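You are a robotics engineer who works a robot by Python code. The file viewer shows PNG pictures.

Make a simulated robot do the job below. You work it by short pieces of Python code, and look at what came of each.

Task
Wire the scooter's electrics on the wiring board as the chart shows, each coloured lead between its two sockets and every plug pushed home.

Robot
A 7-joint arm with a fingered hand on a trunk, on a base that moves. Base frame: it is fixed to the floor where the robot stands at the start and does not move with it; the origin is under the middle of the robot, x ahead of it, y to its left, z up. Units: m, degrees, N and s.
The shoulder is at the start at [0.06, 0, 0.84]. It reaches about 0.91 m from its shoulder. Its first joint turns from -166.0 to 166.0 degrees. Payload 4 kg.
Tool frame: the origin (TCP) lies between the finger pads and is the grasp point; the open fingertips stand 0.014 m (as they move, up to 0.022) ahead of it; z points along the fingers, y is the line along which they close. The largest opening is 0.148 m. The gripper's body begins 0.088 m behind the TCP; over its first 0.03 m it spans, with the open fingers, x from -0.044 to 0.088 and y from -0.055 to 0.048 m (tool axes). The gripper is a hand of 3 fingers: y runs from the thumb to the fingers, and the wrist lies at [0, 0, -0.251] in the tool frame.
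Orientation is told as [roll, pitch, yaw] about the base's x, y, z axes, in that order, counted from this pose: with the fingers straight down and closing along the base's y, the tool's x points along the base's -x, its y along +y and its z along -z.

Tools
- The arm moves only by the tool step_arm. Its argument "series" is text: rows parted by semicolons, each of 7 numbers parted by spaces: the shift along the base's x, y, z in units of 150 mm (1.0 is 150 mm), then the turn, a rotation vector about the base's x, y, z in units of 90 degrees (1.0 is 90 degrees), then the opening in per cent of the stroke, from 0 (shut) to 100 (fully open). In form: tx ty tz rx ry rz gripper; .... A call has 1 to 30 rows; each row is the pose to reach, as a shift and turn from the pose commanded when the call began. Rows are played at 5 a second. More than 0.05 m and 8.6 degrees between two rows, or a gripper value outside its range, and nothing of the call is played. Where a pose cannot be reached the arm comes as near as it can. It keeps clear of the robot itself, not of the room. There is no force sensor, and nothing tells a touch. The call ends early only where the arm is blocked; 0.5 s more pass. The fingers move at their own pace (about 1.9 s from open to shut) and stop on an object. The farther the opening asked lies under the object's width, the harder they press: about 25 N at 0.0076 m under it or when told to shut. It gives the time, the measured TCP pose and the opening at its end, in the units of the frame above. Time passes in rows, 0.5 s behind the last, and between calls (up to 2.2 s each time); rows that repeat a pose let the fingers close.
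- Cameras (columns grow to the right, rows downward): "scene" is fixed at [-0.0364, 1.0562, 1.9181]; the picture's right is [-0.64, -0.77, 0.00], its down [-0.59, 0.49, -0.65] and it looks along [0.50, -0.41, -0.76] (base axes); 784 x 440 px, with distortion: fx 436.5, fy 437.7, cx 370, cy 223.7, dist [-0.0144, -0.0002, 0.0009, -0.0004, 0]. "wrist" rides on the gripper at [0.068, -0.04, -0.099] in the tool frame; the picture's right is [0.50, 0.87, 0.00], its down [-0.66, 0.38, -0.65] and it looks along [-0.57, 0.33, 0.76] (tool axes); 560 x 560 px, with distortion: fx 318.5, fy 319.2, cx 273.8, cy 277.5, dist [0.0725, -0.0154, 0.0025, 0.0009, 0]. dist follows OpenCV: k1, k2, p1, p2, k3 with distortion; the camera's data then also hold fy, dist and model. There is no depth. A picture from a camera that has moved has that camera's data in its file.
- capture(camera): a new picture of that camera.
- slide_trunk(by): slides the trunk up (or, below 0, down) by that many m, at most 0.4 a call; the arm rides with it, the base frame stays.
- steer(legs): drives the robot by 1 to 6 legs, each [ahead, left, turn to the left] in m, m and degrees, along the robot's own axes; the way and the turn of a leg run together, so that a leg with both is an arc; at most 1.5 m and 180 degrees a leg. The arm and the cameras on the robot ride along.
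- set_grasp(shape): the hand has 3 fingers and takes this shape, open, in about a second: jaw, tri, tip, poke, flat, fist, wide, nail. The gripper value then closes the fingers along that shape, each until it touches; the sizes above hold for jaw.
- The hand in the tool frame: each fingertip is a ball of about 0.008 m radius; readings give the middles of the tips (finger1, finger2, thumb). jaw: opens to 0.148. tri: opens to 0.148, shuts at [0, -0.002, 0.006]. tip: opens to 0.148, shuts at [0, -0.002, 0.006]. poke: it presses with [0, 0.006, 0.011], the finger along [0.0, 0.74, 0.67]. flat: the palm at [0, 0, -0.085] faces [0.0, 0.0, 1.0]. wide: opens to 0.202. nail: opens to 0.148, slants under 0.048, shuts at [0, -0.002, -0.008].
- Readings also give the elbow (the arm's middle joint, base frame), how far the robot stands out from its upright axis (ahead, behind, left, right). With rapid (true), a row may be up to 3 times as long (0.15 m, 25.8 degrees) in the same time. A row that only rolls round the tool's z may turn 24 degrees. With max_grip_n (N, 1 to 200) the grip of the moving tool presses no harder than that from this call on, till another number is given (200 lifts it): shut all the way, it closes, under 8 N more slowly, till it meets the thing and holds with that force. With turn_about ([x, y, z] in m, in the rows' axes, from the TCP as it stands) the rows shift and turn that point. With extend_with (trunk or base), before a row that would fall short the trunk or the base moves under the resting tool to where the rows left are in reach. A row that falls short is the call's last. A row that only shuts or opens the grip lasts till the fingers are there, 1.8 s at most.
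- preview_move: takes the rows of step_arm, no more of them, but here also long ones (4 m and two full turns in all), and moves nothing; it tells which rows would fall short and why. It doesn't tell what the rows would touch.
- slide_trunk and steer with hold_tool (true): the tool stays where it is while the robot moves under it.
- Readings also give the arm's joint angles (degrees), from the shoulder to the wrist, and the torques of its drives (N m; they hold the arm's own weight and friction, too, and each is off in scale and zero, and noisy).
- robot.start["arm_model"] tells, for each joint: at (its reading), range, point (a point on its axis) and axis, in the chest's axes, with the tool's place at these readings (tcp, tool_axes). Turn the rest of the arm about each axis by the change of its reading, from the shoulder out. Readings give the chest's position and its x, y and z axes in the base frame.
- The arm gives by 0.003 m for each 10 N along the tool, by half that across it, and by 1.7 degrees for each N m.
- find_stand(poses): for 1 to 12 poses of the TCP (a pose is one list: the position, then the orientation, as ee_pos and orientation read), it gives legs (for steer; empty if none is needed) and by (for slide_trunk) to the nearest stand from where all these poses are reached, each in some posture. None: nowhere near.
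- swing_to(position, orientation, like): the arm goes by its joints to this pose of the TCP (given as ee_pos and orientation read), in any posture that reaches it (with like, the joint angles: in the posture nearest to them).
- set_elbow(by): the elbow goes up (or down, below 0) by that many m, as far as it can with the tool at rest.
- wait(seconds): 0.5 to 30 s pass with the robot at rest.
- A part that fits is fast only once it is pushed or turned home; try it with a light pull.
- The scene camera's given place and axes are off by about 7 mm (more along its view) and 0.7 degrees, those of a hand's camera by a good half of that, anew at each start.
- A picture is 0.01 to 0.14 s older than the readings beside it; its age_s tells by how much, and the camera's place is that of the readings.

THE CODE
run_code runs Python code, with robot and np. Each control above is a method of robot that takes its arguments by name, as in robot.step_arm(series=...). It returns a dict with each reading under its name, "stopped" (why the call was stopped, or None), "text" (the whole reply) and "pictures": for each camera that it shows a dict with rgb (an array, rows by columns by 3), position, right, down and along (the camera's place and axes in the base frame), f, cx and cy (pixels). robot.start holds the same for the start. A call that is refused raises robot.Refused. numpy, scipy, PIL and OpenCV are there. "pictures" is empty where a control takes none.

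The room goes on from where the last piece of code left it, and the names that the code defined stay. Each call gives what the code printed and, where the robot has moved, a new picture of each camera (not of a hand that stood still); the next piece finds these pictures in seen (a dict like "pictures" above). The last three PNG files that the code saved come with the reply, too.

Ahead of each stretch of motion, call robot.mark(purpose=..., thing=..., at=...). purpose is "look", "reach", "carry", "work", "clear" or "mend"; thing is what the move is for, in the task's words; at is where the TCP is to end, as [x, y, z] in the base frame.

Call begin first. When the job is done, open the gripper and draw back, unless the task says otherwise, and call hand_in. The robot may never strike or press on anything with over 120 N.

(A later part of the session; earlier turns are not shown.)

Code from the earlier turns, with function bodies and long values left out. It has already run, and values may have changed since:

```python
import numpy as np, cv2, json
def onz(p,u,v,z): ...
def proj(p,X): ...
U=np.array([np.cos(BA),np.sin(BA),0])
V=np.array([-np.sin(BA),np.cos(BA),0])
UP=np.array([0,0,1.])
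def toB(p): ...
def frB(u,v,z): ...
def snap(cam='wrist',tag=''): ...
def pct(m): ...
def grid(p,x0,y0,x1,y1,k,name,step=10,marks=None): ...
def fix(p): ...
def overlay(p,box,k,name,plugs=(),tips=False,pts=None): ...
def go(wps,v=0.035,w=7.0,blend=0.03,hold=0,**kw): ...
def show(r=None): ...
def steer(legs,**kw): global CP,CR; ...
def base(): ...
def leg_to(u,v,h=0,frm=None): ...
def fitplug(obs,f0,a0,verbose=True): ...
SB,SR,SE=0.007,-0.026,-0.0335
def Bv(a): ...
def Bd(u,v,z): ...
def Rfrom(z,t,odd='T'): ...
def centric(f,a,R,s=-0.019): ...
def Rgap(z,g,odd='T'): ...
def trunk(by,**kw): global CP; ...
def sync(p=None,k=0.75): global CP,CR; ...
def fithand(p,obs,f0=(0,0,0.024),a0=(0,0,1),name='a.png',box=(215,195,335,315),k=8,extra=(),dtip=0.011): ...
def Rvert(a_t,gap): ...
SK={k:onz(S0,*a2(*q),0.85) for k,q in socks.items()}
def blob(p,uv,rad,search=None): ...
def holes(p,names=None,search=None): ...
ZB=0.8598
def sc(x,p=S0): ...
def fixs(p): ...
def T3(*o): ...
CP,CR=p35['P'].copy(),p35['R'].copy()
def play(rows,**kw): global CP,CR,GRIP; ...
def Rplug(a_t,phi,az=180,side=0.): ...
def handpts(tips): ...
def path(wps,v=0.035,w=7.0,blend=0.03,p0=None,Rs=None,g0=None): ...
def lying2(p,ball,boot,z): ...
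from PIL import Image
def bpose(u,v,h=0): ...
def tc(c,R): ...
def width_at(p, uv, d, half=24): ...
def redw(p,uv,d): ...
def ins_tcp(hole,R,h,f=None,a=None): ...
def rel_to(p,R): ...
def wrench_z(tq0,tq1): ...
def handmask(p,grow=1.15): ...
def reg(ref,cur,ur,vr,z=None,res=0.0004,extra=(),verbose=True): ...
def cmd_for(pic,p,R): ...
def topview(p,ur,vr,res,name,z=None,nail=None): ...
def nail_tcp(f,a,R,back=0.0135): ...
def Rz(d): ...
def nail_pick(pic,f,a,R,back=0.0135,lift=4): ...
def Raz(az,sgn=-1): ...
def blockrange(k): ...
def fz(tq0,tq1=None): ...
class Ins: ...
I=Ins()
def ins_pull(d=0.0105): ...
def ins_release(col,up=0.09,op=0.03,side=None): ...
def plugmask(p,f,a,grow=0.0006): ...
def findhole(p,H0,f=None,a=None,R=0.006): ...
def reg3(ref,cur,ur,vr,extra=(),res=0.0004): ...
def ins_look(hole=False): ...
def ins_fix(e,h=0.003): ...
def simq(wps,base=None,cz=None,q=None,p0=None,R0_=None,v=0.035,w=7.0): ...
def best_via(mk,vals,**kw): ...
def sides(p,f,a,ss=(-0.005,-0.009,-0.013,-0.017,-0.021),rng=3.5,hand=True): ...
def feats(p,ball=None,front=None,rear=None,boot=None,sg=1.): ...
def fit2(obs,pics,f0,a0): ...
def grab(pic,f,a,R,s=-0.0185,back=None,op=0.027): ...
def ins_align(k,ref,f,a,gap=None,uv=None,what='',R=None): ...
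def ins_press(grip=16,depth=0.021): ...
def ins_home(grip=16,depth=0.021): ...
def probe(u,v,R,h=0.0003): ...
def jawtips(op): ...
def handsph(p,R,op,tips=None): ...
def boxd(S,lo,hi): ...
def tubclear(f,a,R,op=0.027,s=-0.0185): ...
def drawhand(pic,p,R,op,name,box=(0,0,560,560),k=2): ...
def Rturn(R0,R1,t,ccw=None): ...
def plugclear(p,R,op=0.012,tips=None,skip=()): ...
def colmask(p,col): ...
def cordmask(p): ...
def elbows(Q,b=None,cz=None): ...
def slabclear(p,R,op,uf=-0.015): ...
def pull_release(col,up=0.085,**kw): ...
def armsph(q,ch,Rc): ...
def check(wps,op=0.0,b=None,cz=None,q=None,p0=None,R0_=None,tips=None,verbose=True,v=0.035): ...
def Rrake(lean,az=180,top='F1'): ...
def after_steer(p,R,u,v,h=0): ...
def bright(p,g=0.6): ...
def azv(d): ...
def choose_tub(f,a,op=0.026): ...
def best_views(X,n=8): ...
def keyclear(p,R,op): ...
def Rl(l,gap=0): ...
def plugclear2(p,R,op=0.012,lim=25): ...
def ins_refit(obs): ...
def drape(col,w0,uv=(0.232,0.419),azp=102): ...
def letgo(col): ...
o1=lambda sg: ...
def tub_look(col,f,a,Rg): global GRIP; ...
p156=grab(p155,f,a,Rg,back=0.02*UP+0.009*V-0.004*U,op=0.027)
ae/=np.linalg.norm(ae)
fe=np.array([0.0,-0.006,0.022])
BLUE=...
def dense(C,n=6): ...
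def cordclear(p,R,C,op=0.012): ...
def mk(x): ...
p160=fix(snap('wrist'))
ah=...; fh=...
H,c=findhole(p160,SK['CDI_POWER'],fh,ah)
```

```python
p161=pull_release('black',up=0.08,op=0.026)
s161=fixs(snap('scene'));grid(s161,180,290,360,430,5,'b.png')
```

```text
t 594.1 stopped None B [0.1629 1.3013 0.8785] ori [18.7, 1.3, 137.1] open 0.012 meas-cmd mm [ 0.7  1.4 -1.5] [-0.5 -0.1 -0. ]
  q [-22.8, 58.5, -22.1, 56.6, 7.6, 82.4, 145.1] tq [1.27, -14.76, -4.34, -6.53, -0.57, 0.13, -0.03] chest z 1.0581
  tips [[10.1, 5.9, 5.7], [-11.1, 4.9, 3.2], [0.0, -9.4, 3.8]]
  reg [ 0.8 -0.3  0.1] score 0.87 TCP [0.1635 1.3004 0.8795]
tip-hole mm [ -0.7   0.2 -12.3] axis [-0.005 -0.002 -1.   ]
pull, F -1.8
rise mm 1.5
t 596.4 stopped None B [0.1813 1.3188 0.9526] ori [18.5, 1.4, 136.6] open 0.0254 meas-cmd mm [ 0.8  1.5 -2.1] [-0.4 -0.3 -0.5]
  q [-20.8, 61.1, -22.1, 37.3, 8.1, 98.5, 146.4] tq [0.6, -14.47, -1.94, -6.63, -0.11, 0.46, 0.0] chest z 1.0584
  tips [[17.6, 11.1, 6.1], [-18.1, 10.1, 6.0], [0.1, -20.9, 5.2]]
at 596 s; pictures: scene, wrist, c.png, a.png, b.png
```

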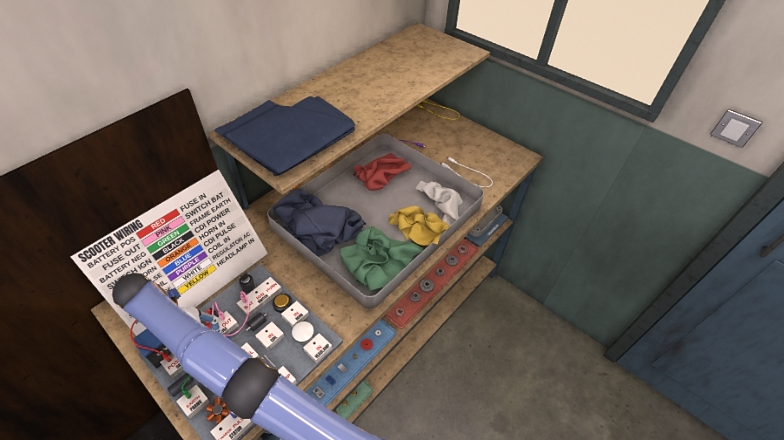

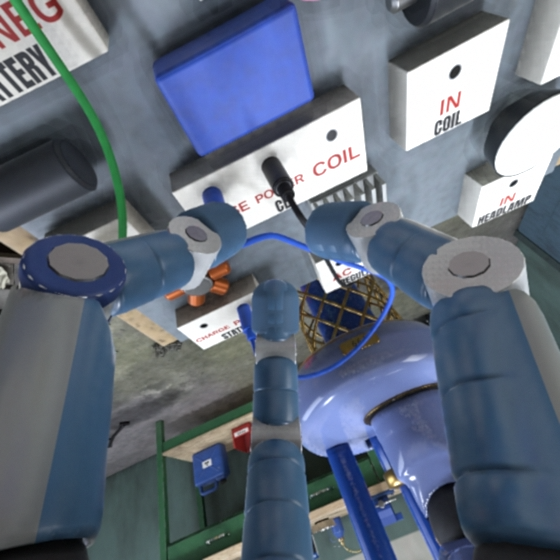

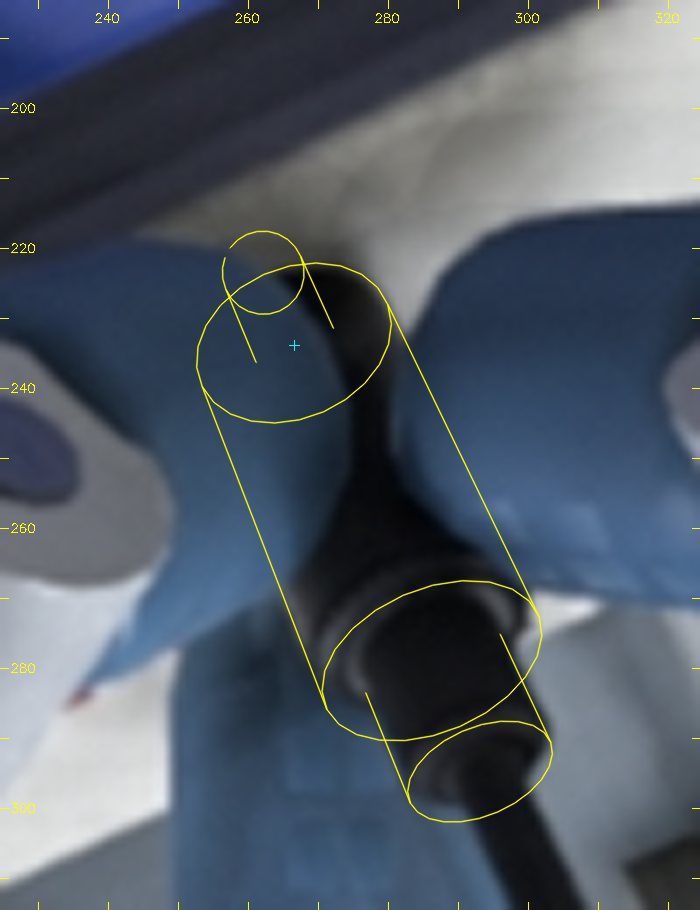

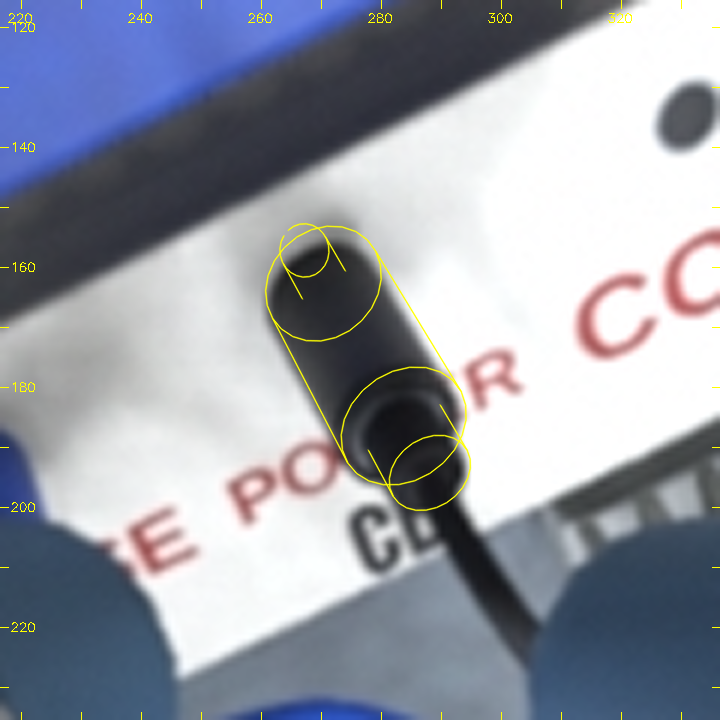

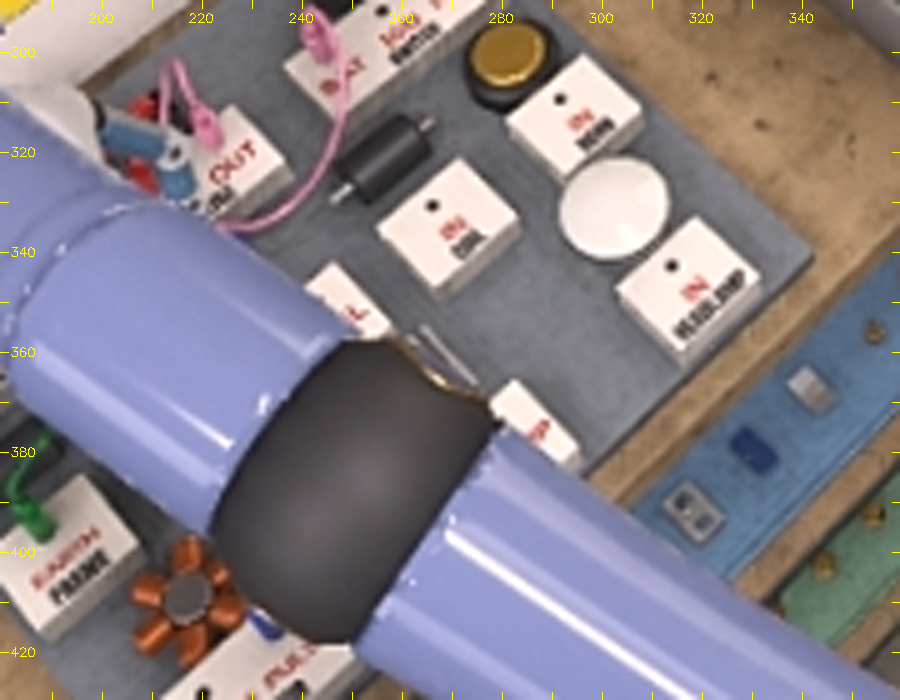

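```python
print('edge crossing',toB(onz(p161,338,281,ZB+0.002)))
zg=Bd(0.44,0,-0.898);Rg=Rgap(zg,U);cg=frB(-0.022,1.262,0.685);pl=tc(cg,Rg)-0.075*zg-0.014*U
robot.mark(purpose='reach',thing='second plug of the black lead',at=list(map(float,tc(cg,Rg))))
go([(frB(0.15,1.32,1.0),Rturn(CR,Rg,(0.25,0.2)),pct(0.03))],v=0.03)
steer([leg_to(-0.495,1.17,0)]);print(base())
def mk(x): return [(frB(-0.02,1.27+x[0],1.0),Rturn(CR,Rg,(x[1],0.55)),None),(frB(-0.075,1.265+x[0]*0.5,0.88),Rturn(CR,Rg,(x[2],0.95)),None),(pl,Rg,None)]
x=best_via(mk,[(a_,b_,c_) for a_ in (-0.03,0,0.03) for b_ in (0.3,0.6) for c_ in (0.7,1.0)]);Q,e,m=check(mk(x),0.03)
cc=min(cordclear(p,R,BLUE,0.03)[0] for p,R,g in path(mk(x)));print(cc)
if e<0.004 and cc>8:
    go(mk(x),v=0.03,blend=0.025,hold=2);show()
    p162=fix(snap('wrist'));s162=fixs(snap('scene'));grid(s162,200,330,340,440,7,'b.png')
```

```text
edge crossing [0.0212 1.2791 0.8618]
[-0.4879  1.1721  0.3   ]
478 ((-0.03, 0.6, 0.7), array([-57.,  45., -38., 144., -26., -29.,  59.]), np.float64(0.0))
481 ((0, 0.6, 0.7), array([-59.,  47., -40., 144., -28., -30.,  63.]), np.float64(0.0))
483 ((-0.03, 0.3, 0.7), array([-58.,  46., -39., 144., -27., -29.,  61.]), np.float64(0.0))
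rows 21 ik err 0.0001 q end [-57.  45. -38. 144. -26. -29.  59.] travel 478 max|q| [ 57.  45.  38. 144.  36.  80. 121.] min q4 66.0 
  clear mm {'bench': (42, 18, 0)}
25
t 604.6 stopped None B [-0.0691  1.2622  0.7568] ori [26.5, 0.5, -84.3] open 0.0293 meas-cmd mm [ 2.5  0.5 -0.9] [ 0.5 -0.3 -0.7]
  q [-54.2, 44.6, -35.6, 143.3, -22.9, -27.7, 55.7] tq [0.37, -8.65, -3.76, -1.0, 0.16, -0.43, -0.03] chest z 1.0584
  tips [[19.5, 11.9, 5.7], [-19.2, 11.0, 5.5], [-0.2, -23.3, 6.5]]
at 605 s; pictures: scene, wrist, b.png
```

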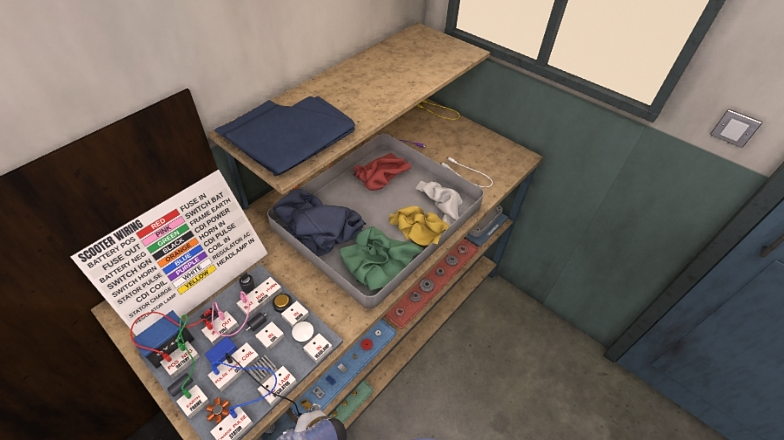

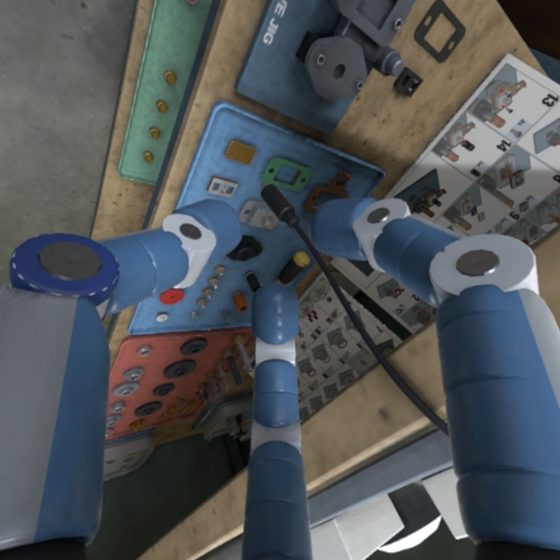

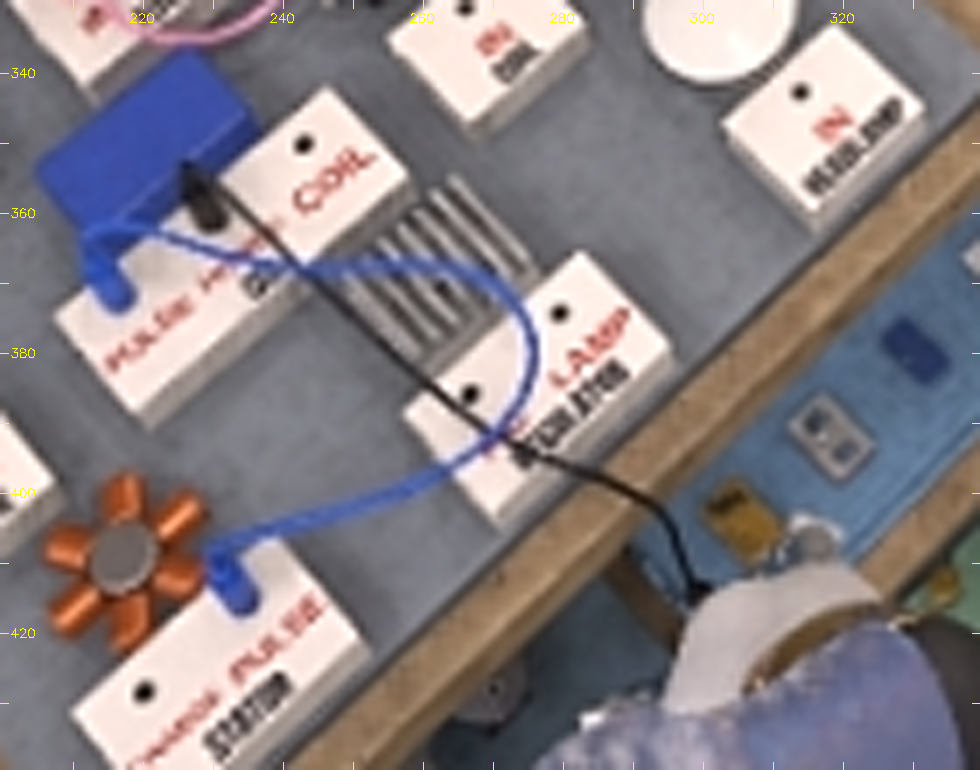

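```python
A=np.hstack([grid(s162,232,357,256,381,25,None,step=4),grid(s162,258,381,282,405,25,None,step=4)]);Image.fromarray(A).save('a.png')
B=np.hstack([grid(bright(p161),295,215,375,295,8,None),grid(bright(I.qq),300,300,380,380,8,None)]);Image.fromarray(B).save('b.png')
grid(bright(p162),235,155,335,255,8,'c.png')
```

```text
at 605 s; pictures: a.png, b.png, c.png
```

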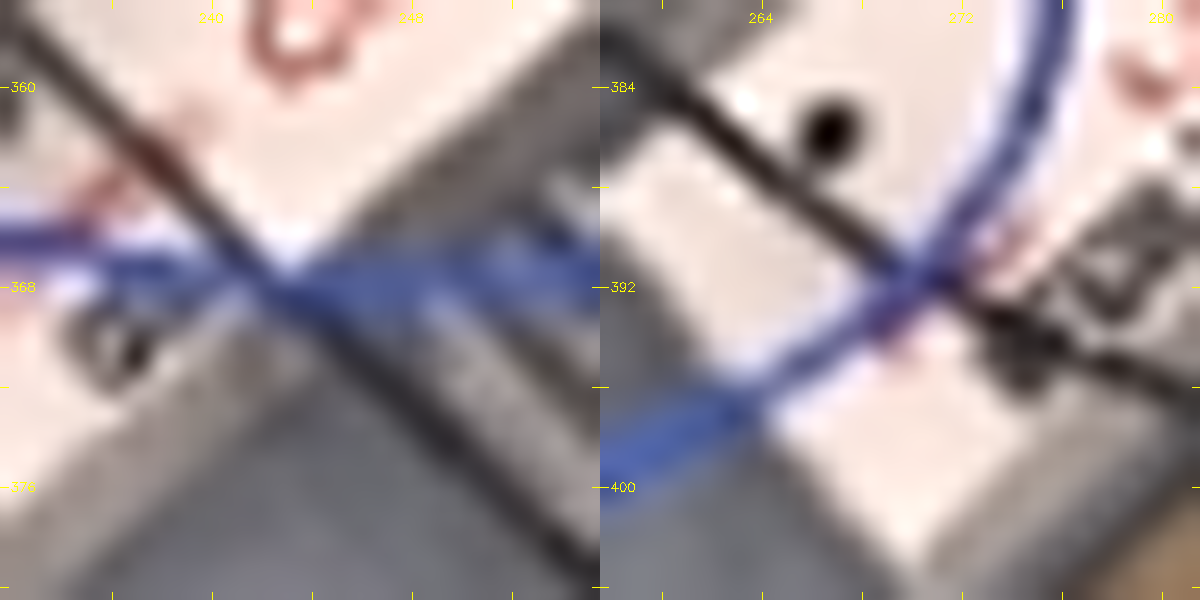

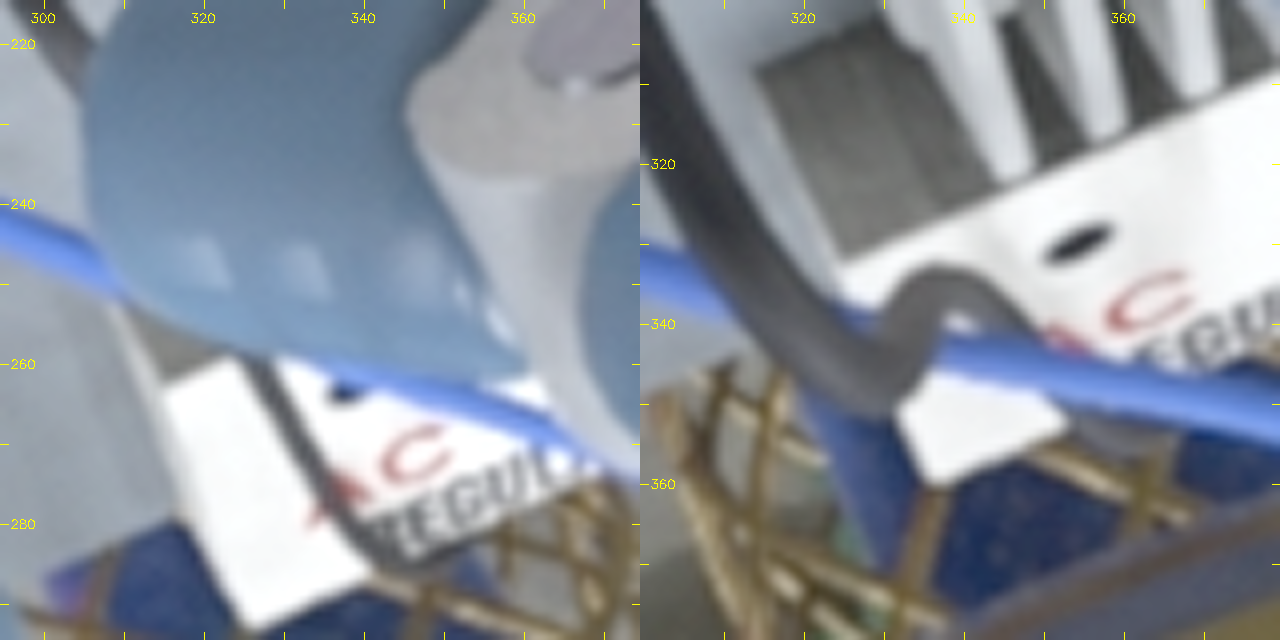

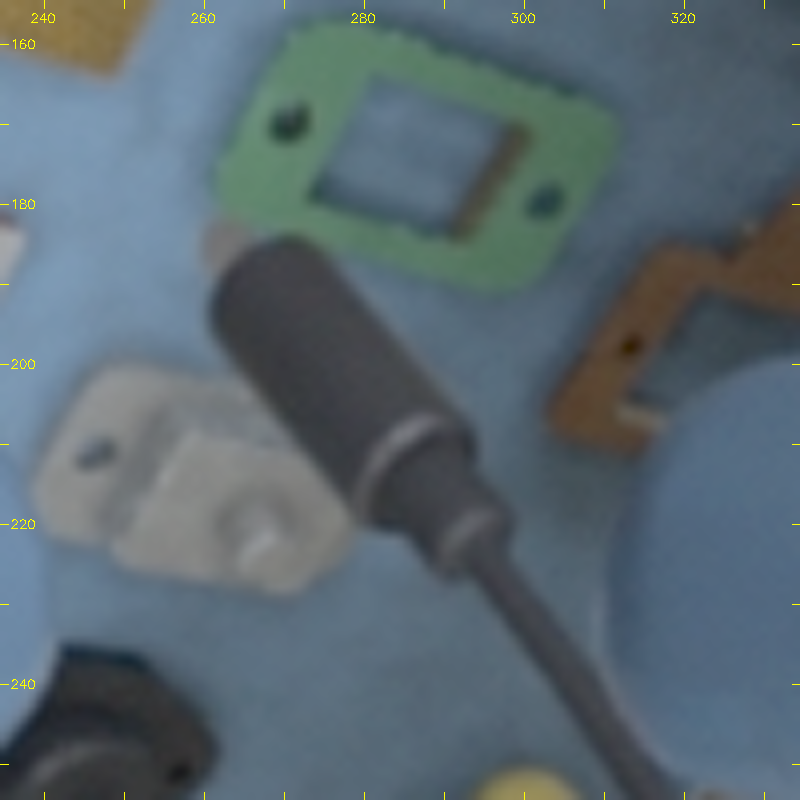

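```python
o1=lambda sg:feats(p162,ball=(263.3,185),front=(268.7,191.7),rear=(286.3,213.7),boot=(293.5,222),sg=sg)
f,a=fit2(o1(0.7),[p162],frB(-0.02,1.26,0.68),-UP)
cg=tc(f-0.0185*a,Rg);print(slabclear(cg,Rg,0.03),np.degrees(np.arccos(a@Rg[:,2])))
pc,Rc=cmd_for(p162,cg-0.028*zg-0.005*U,Rg)
go([(pc,Rc,None)],v=0.02,hold=2);show()
p163=fix(snap('wrist'));overlay(bright(p163),(220,170,330,280),8,'a.png',plugs=[(f,a)])
```

```text
widths [18.4 18.6 19.  19.5 19.8]
res [ 0.2  0.4 -0.7 -0.7  1.   0.8 -0.8 -0.6  0.3 -0.2  0.3 -0.  -0.   0.  -0.5  0.1] sd mm [2.  1.  2.3] deg [1.4 1. ]
front [-0.0165  1.2426  0.6654] axis [-0.0499 -0.0667 -0.9965] grasp pt [-0.0155  1.2439  0.6844]
5.8 29.20095981847926
t 606.0 stopped None B [-0.0368  1.2454  0.7146] ori [26.1, 0.0, -83.3] open 0.0293 meas-cmd mm [1.2 1.7 0.2] [ 0.5 -0.3 -0.4]
  q [-46.1, 53.8, -32.5, 135.5, -25.2, -31.2, 55.3] tq [0.3, -9.34, -3.63, -1.19, 0.28, -0.39, 0.0] chest z 1.0584
  tips [[19.5, 11.9, 5.7], [-19.2, 11.0, 5.5], [-0.2, -23.3, 6.5]]
at 606 s; pictures: scene, wrist, a.png
```

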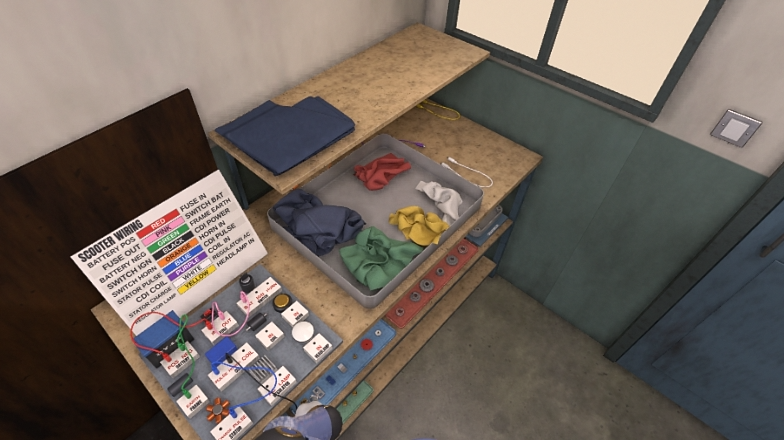

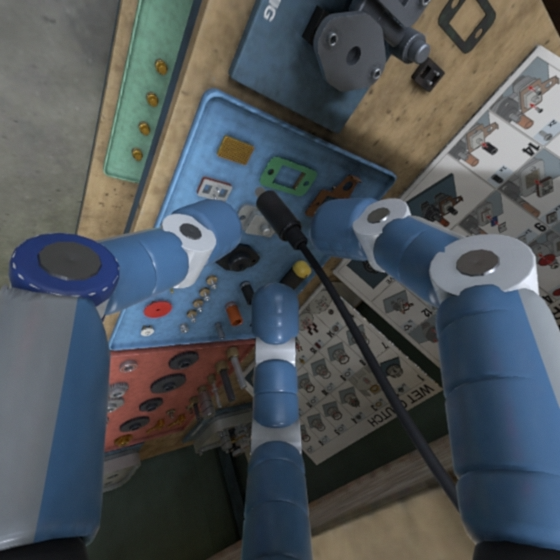

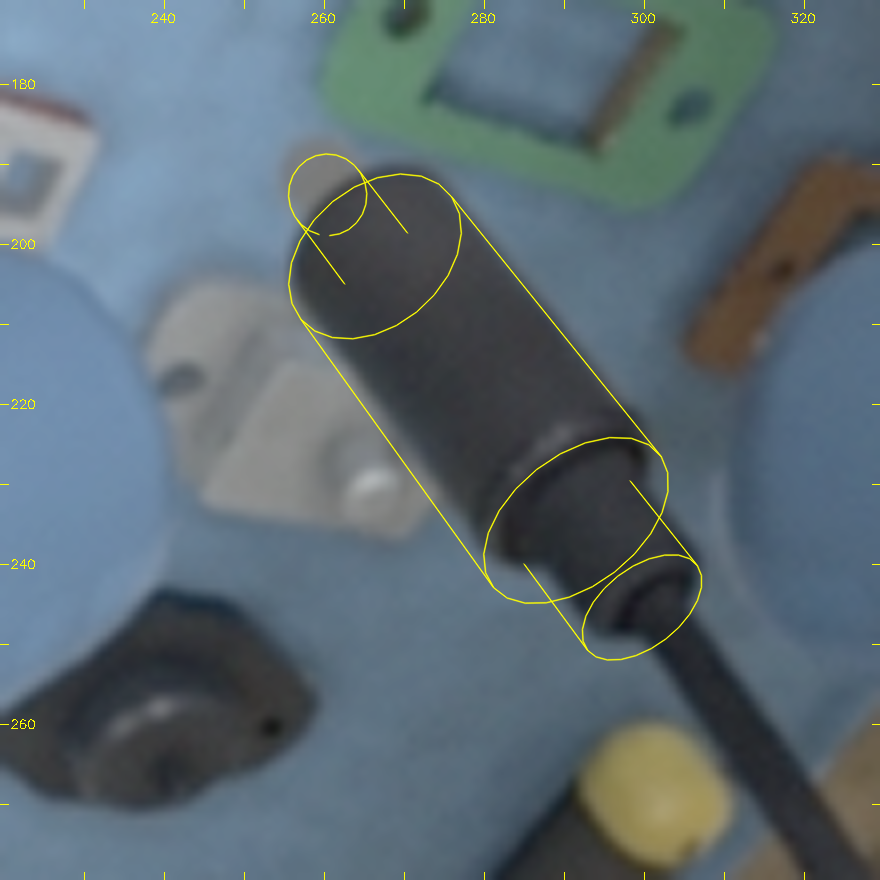

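```python
o2=lambda sg:feats(p163,ball=(259.8,192),front=(266.5,200.3),rear=(290,230.8),boot=(299.5,242.8),sg=sg)
ft,at=fitplug(o1(0.7)+o2(0.7),f,a);print('tri',toB(ft-0.0185*at),Bv(at))
fw,aw=fit2(o2(0.7),[p163],f,a)
f,a=fit2(o1(1.0)+o2(0.7),[p163],f,a)
for R in (Rg,Rl(29),Rl(31)): print(slabclear(tc(f-0.0185*a,R),R,0.03),np.degrees(np.arccos(a@R[:,2])))
```

```text
res [-0.4 -0.3 -0.9 -1.1  1.2  0.7 -0.7 -0.9  0.5  0.5 -0.2 -0.   1.3  1.8 -1.2 -1.2] sd mm [3.6 1.9 4.1] deg [2.8 0.7]
tri [-0.0016  1.235   0.6686] [-0.1693 -0.0042 -0.9856]
widths [25.3 26.  26.8 29.7 41.7]
res [ 0.3  0.2 -0.7 -0.7  1.1  1.1 -0.7 -0.9  0.3  0.1 -0.2  0.1] sd mm [1.4 0.8 1.6] deg [1.1 0.8]
front [-0.0206  1.2458  0.6693] axis [ 0.0088 -0.1066 -0.9943] grasp pt [-0.0208  1.2478  0.6882]
widths [23.9 24.  24.2 24.6 24.5]
res [-0.2 -0.6 -0.6 -1.2  0.6 -0.6 -0.7 -1.7  0.5  0.4 -0.3 -0.3  1.5  1.9 -0.6 -0.6 -0.6 -0.  -0.4 -0.  -0.2  0.4 -0.3  0.3  0.3  0.2] sd mm [1.  0.6 1.2] deg [1.1 0.5]
front [-0.012   1.2399  0.659 ] axis [-0.0887 -0.0511 -0.9947] grasp pt [-0.0103  1.2409  0.6779]
0.6 31.324321518456568
6.0 34.20753989931248
9.7 36.19966431180227
at 606 s; pictures: none, as the robot has not moved
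```

```python
Rg=Rl(29.5);f=f+(frB(-0.012,1.242,0.680)-(f-0.0185*a))
pc,Rc=cmd_for(p163,tc(f-0.0185*a,Rg),Rg)
go([(pc,Rc,None)],v=0.012,hold=2);show()
p164=fix(snap('wrist'));overlay(bright(p164),(215,195,335,315),7,'a.png',plugs=[(f,a)],tips=True)
Image.fromarray(np.hstack([grid(bright(p),230,200,320,310,7,None) for p in (p156,p164)])).save('b.png')
```

```text
t 607.7 stopped None B [-0.0151  1.2417  0.6851] ori [29.3, 0.1, -83.5] open 0.0293 meas-cmd mm [1.3 1.4 0. ] [ 0.6 -0.1 -0.3]
  q [-45.4, 61.8, -32.1, 130.8, -20.1, -36.1, 54.3] tq [0.37, -9.92, -4.13, -0.62, 0.28, -0.41, 0.01] chest z 1.0584
  tips [[19.5, 11.9, 5.7], [-19.2, 11.0, 5.5], [-0.2, -23.3, 6.5]]
at 608 s; pictures: scene, wrist, a.png, b.png
```

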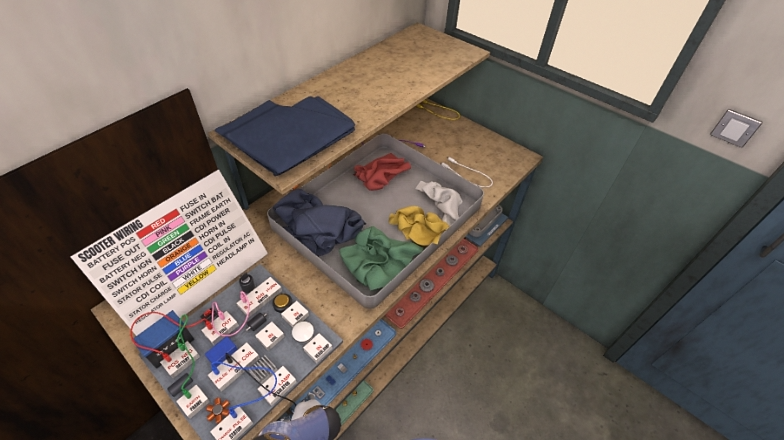

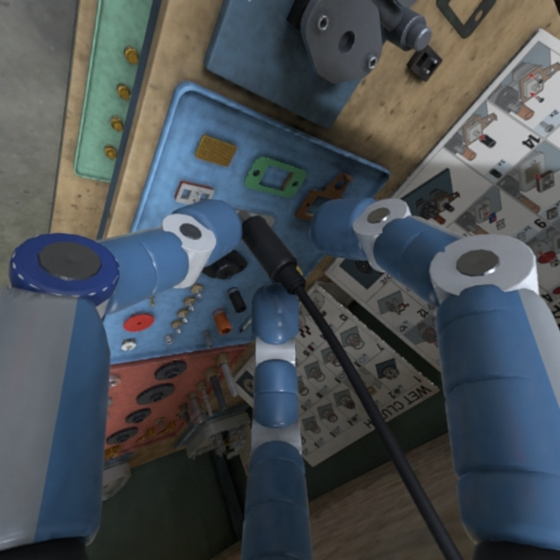

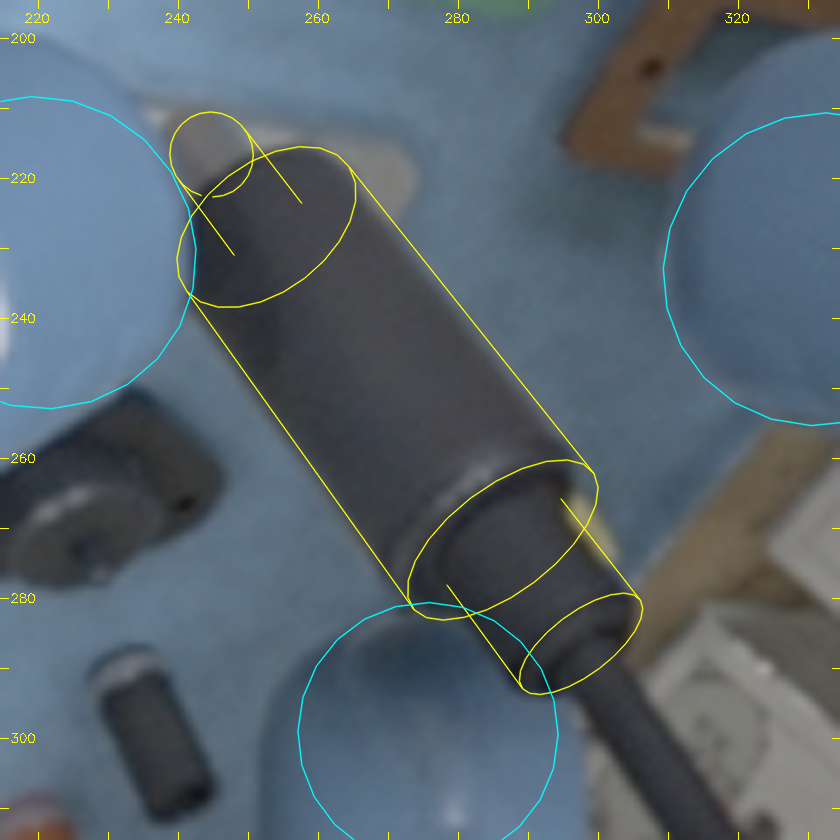

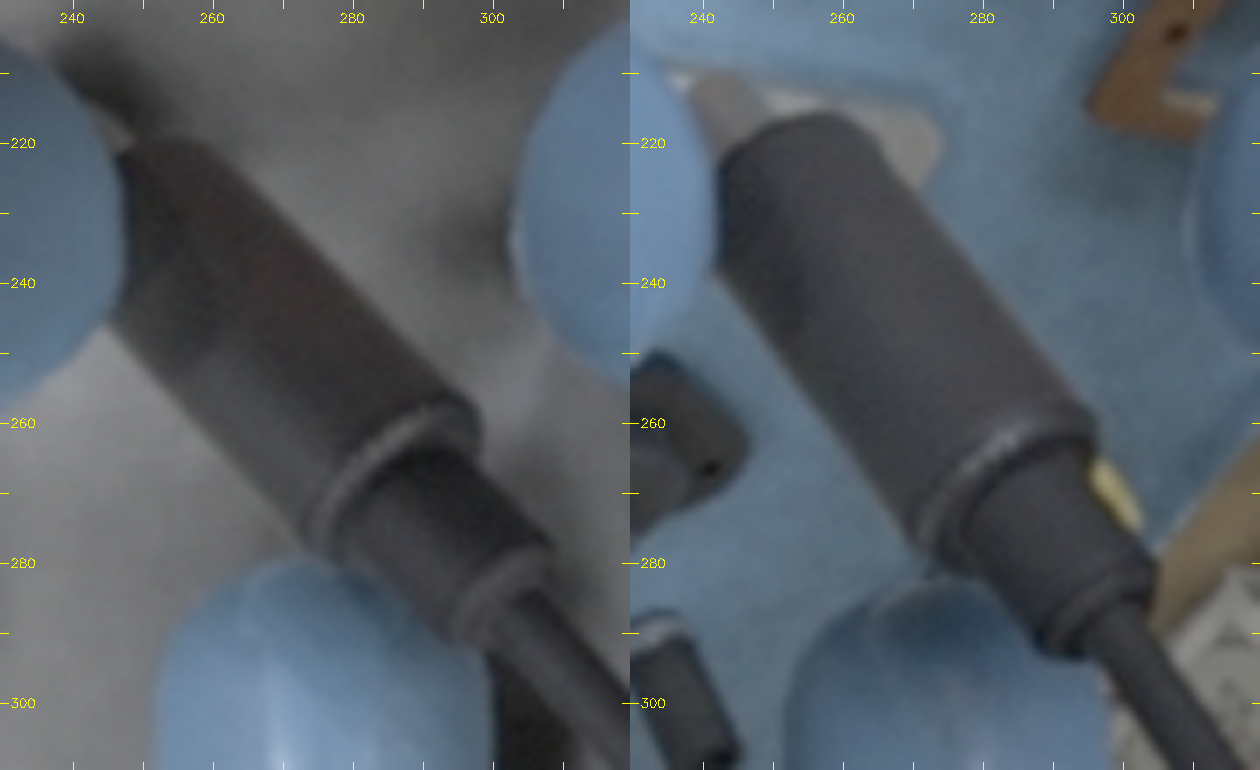

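```python
play([(CP,CR,pct(0.009))]*2,max_grip_n=7);show()
p165=fix(snap('wrist'));grid(bright(p165),215,195,335,315,7,'a.png')
```

```text
t 609.1 stopped None B [-0.015   1.2418  0.6849] ori [29.3, 0.1, -83.5] open 0.012 meas-cmd mm [ 1.4  1.5 -0.2] [ 0.6 -0.1 -0.3]
  q [-45.4, 61.8, -32.1, 130.8, -20.1, -36.0, 54.3] tq [0.6, -10.02, -4.7, -0.5, 0.22, -0.44, -0.01] chest z 1.0584
  tips [[10.0, 6.2, 4.9], [-10.9, 5.5, 4.9], [-0.1, -12.1, 5.1]]
at 609 s; pictures: scene, wrist, a.png
```

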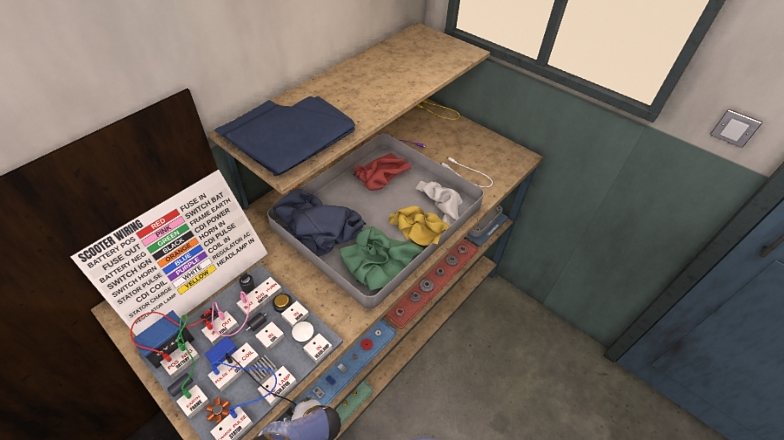

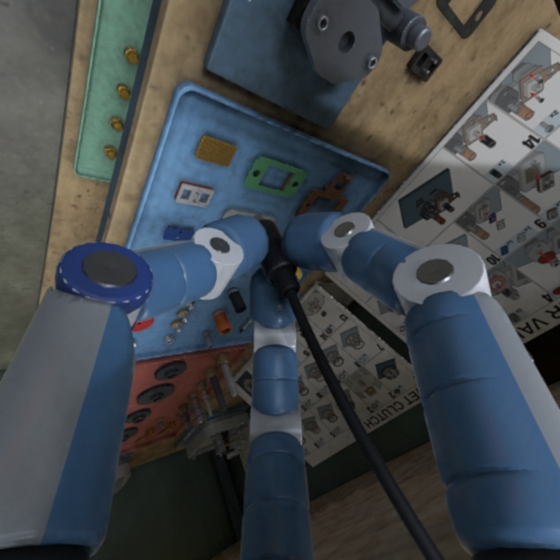

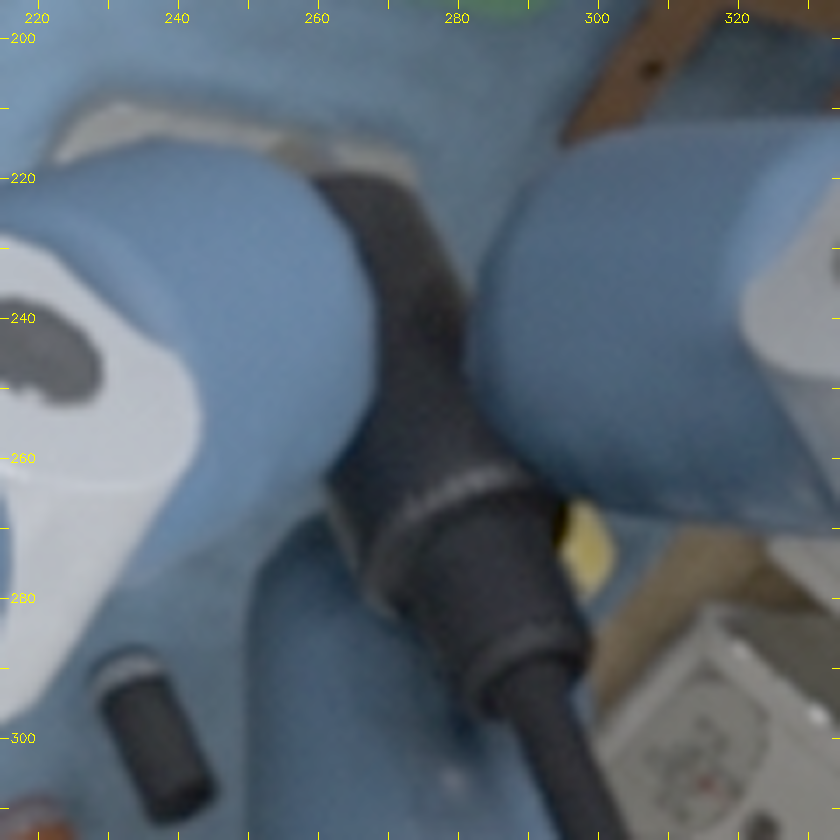

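```python
fh,ah=fithand(p165,[(SB,258,219.5,1),(0.,263.5,229.5,1),(SR,281,272,0.8),(SE,290,290.5,0.8),('w',SR,31,1.2)],fe,ae,dtip=0.012)
sync(p165)
k='SW_IGN';ae=ah+np.array([0,0.02,0]);ae/=np.linalg.norm(ae)
for g in (-10,-20,-30):
    R=Rvert(ae,g);pp=ins_tcp(SK[k],R,-0.012,fh,ae);print(g,plugclear2(pp,R),keyclear(pp,R,0.026))
Ri=Rvert(ae,-24);ph=ins_tcp(SK[k],Ri,0.028,fh,ae)
def mk(x): return [(CP+0.03*UP-0.024*U-0.005*V,None,None),(frB(-0.052,1.19+x[0],0.81),Rl(x[1]),None),(frB(-0.04,1.11,0.905),Rl(x[2],10),None),(frB(0.04,1.08,1.0),Rl(x[2],20),None),(frB(0.20,1.15,1.11),Rl(32,15),None),(frB(0.32,1.235,1.085),Rl(41,10),None),(frB(0.315,1.165,1.0),Rl(34,0),None),(ph+0.02*UP+0.008*U,Rturn(Rl(30),Ri,0.7),None),(ph,Ri,None)]
x=best_via(mk,[(a_,b_,c_) for a_ in (0,0.02) for b_ in (15,22) for c_ in (10,18)]);Q,e,m=check(mk(x),0.012)
A=SK['CDI_POWER']+0.0335*UP;print('dist',[round(np.linalg.norm(p-A),2) for p,R,g in path(mk(x))][::2],min(cordclear(p,R,BLUE)[0] for p,R,g in path(mk(x))))
```

```text
res [ 0.3 -0.4 -0.7 -0.1  1.7  2.3 -1.2 -1.9  1.2  0.1 -0.1 -0.  -0.3] sd mm [0.4 0.3 0.6] deg [0.9 0.6]
f [-0.7 -5.9 22.3] a [-0.017 -0.336  0.942] theta 19.7 tips along [-20.6 -20.1 -14.1] dist [11.8 11.6 11.6]
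-10 {'SW_BAT': (6, 1)} 7
-20 {'SW_BAT': (9, 6)} 4
-30 {'SW_BAT': (13, 11)} 0
831 ((0.02, 15, 10), array([ 14.,  62.,  35.,  46., -41.,  63.,  38.]), np.float64(0.0))
853 ((0, 15, 10), array([ 15.,  62.,  37.,  46., -44.,  64.,  39.]), np.float64(0.0))
866 ((0.02, 15, 18), array([ 15.,  62.,  37.,  46., -44.,  64.,  39.]), np.float64(0.0))
rows 31 ik err 0.0001 q end [ 14.  62.  35.  46. -41.  63.  38.] travel 831 max|q| [ 64.  62.  63. 139.  63.  63.  68.] min q4 46.0 
  clear mm {'bench': (17, 2, 1)}
dist [np.float64(0.28), np.float64(0.26), np.float64(0.25), np.float64(0.25), np.float64(0.27), np.float64(0.27), np.float64(0.27), np.float64(0.25), np.float64(0.25), np.float64(0.26), np.float64(0.25), np.float64(0.25), np.float64(0.23), np.float64(0.22), np.float64(0.21), np.float64(0.2)] 74
at 609 s; pictures: a.png
```

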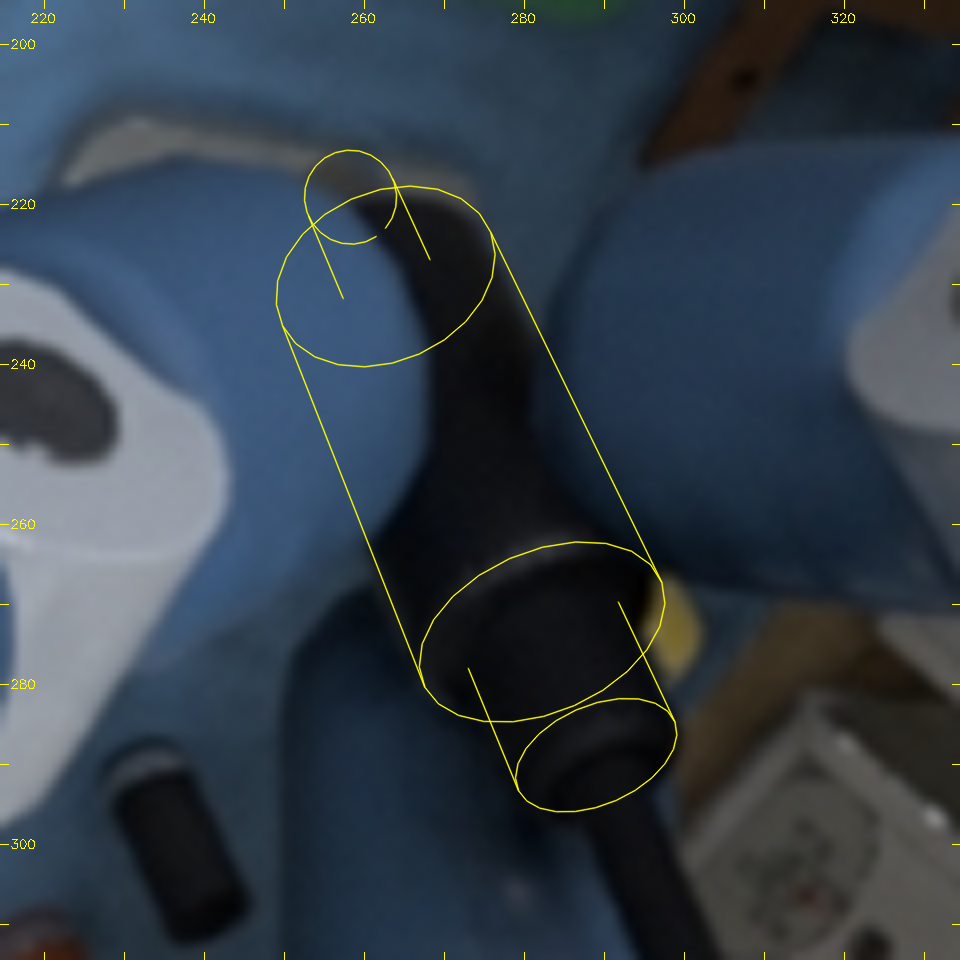

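```python
Ri=Rvert(ae,-16);ph=ins_tcp(SK[k],Ri,0.028,fh,ae)
def mk(x): return [(CP+0.03*UP-0.024*U-0.005*V,None,None),(frB(-0.05,1.19+x[0],0.81),Rl(x[1],x[3]*0.5),None),(frB(-0.035,1.115,0.905),Rl(x[2],x[3]),None),(frB(0.04,1.085,1.0),Rl(x[2]+3,x[3]),None),(frB(0.20,1.15,1.11),Rl(30,x[3]*0.3),None),(frB(0.32,1.235,1.085),Rl(41,5),None),(frB(0.315,1.165,1.0),Rl(34,0),None),(ph+0.02*UP+0.008*U,Rturn(Rl(30),Ri,0.7),None),(ph,Ri,None)]
x=best_via(mk,[(a_,b_,c_,d_) for a_ in (0,0.025) for b_ in (15,24) for c_ in (8,18) for d_ in (-40,-15,10)]);Q,e,m=check(mk(x),0.012);print(Q[::3].round(0))
```

```text
529 ((0.025, 24, 18, -40), array([ 0., 58., -5., 48.,  1., 56., 13.]), np.float64(0.0))
539 ((0, 24, 18, -40), array([ 2., 58., -1., 48., -3., 56., 15.]), np.float64(0.0))
550 ((0.025, 24, 8, -40), array([  5.,  58.,   6.,  48., -10.,  57.,  18.]), np.float64(0.0))
rows 31 ik err 0.0002 q end [ 0. 58. -5. 48.  1. 56. 13.] travel 529 max|q| [ 48.  62.  35. 141.  26.  56.  63.] min q4 48.0 
  clear mm {'bench': (12, 3, 0)}
[[-45.  62. -32. 131. -20. -36.  54.]
 [-48.  49. -35. 140. -21. -30.  56.]
 [-42.  26. -33. 139. -25.  -1.  63.]
 [-17.  14. -19. 131. -19.  21.  54.]
 [-12.  12. -17. 116. -13.  36.  45.]
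 [ -9.  16. -14. 100. -10.  43.  34.]
 [ -6.  23.  -9.  82.  -5.  48.  18.]
 [ -4.  33.  -4.  67.  -2.  46.   8.]
 [ -3.  44.   1.  54.  -1.  42.   0.]
 [  1.  50.  -0.  54.   0.  44.   1.]
 [  1.  57.  -4.  49.   1.  55.  11.]]
at 609 s; pictures: none, as the robot has not moved
```

```python
robot.mark(purpose='carry',thing='black lead to SWITCH IGN',at=list(map(float,ph)))
W=mk((0.025,24,18,-35))
go(W[:4],v=0.024,blend=0.02);show()
p166=fix(snap('wrist'));s166=fixs(snap('scene'));grid(s166,190,290,350,430,6,'b.png')
```

```text
t 613.3 stopped None B [0.0396 1.0842 1.0008] ori [21.0, 0.2, -118.8] open 0.0121 meas-cmd mm [-0.3 -0.8  0.8] [ 0.2 -0.1 -0.2]
  q [-6.6, 12.8, -13.4, 110.4, -11.1, 39.1, 36.7] tq [0.14, -7.87, -0.72, -6.4, -0.13, -0.53, 0.04] chest z 1.0583
  tips [[10.2, 5.3, 5.1], [-11.0, 5.1, 5.7], [-0.1, -12.1, 5.1]]
at 613 s; pictures: scene, wrist, b.png
```

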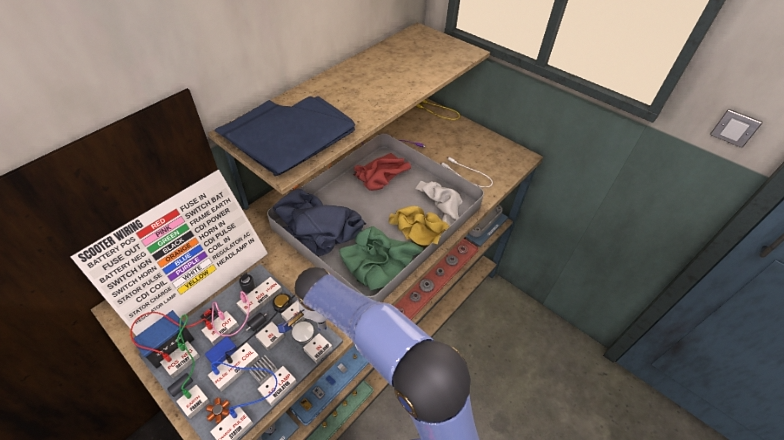

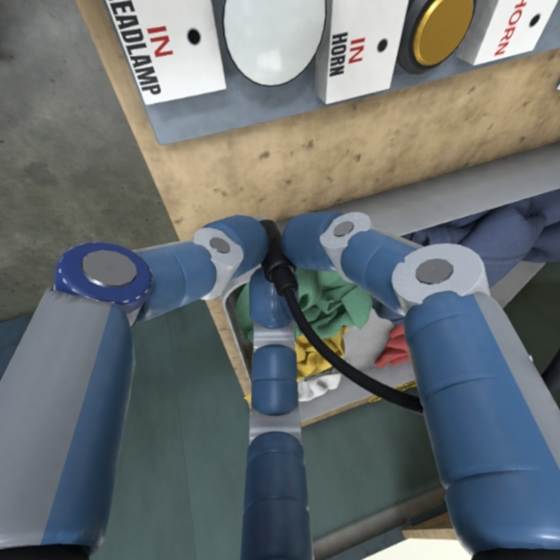

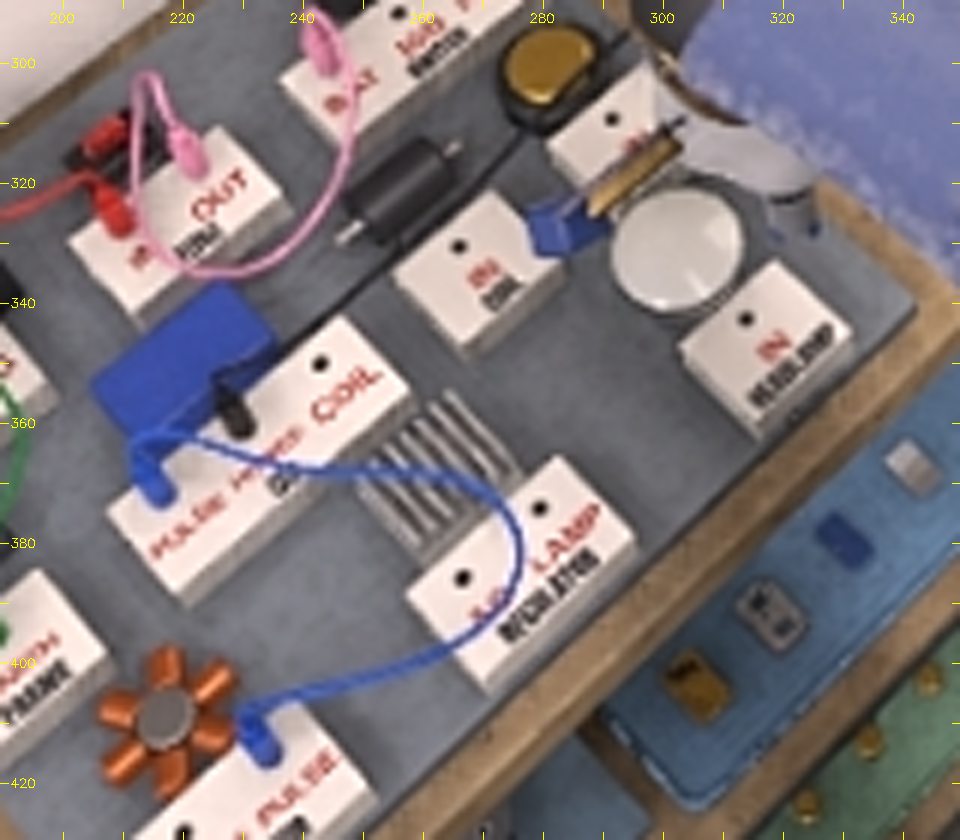

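```python
import inspect,time
print(len(W)); 
for w in W: print(toB(w[0]) if True else w[0], w[2] if len(w)>2 else None)
print(k,fh,ah)
```

```text
9
[-0.0389  1.2366  0.7145] None
[-0.05   1.215  0.81 ] None
[-0.035  1.115  0.905] None
[0.04  1.085 1.   ] None
[0.2  1.15 1.11] None
[0.32  1.235 1.085] None
[0.315 1.165 1.   ] None
[0.2832 1.1307 0.9403] None
[0.2752 1.1307 0.9203] None
SW_IGN [-0.0007 -0.0059  0.0223] [-0.0168 -0.3361  0.9417]
at 613 s; pictures: none, as the robot has not moved
```

```python
robot.mark(purpose='carry',thing='black lead plug to SWITCH IGN socket',at=list(map(float,W[-1][0])))
go(W[4:],v=0.024,blend=0.02,hold=2);show()
p=fix(snap('wrist'));p167=p;s167=fixs(snap('scene')) if False else snap('scene')
overlay(p,(215,195,335,315),8,'a.png',plugs=[(p['P']+p['R']@fh,p['R']@ah)],pts=[SK['SW_IGN']])
```

```text
t 619.0 stopped None B [0.2758 1.1316 0.9201] ori [18.7, 1.1, -99.4] open 0.0119 meas-cmd mm [ 0.5  1.  -0.2] [ 0.1 -0.2 -0.1]
  q [0.9, 58.8, -3.2, 45.5, -0.8, 57.3, 14.2] tq [0.03, -15.08, -0.34, -7.51, 0.0, -0.36, -0.03] chest z 1.0583
  tips [[11.6, 4.7, 4.5], [-9.7, 4.5, 5.5], [-0.1, -12.1, 5.1]]
at 619 s; pictures: scene, wrist, a.png
```

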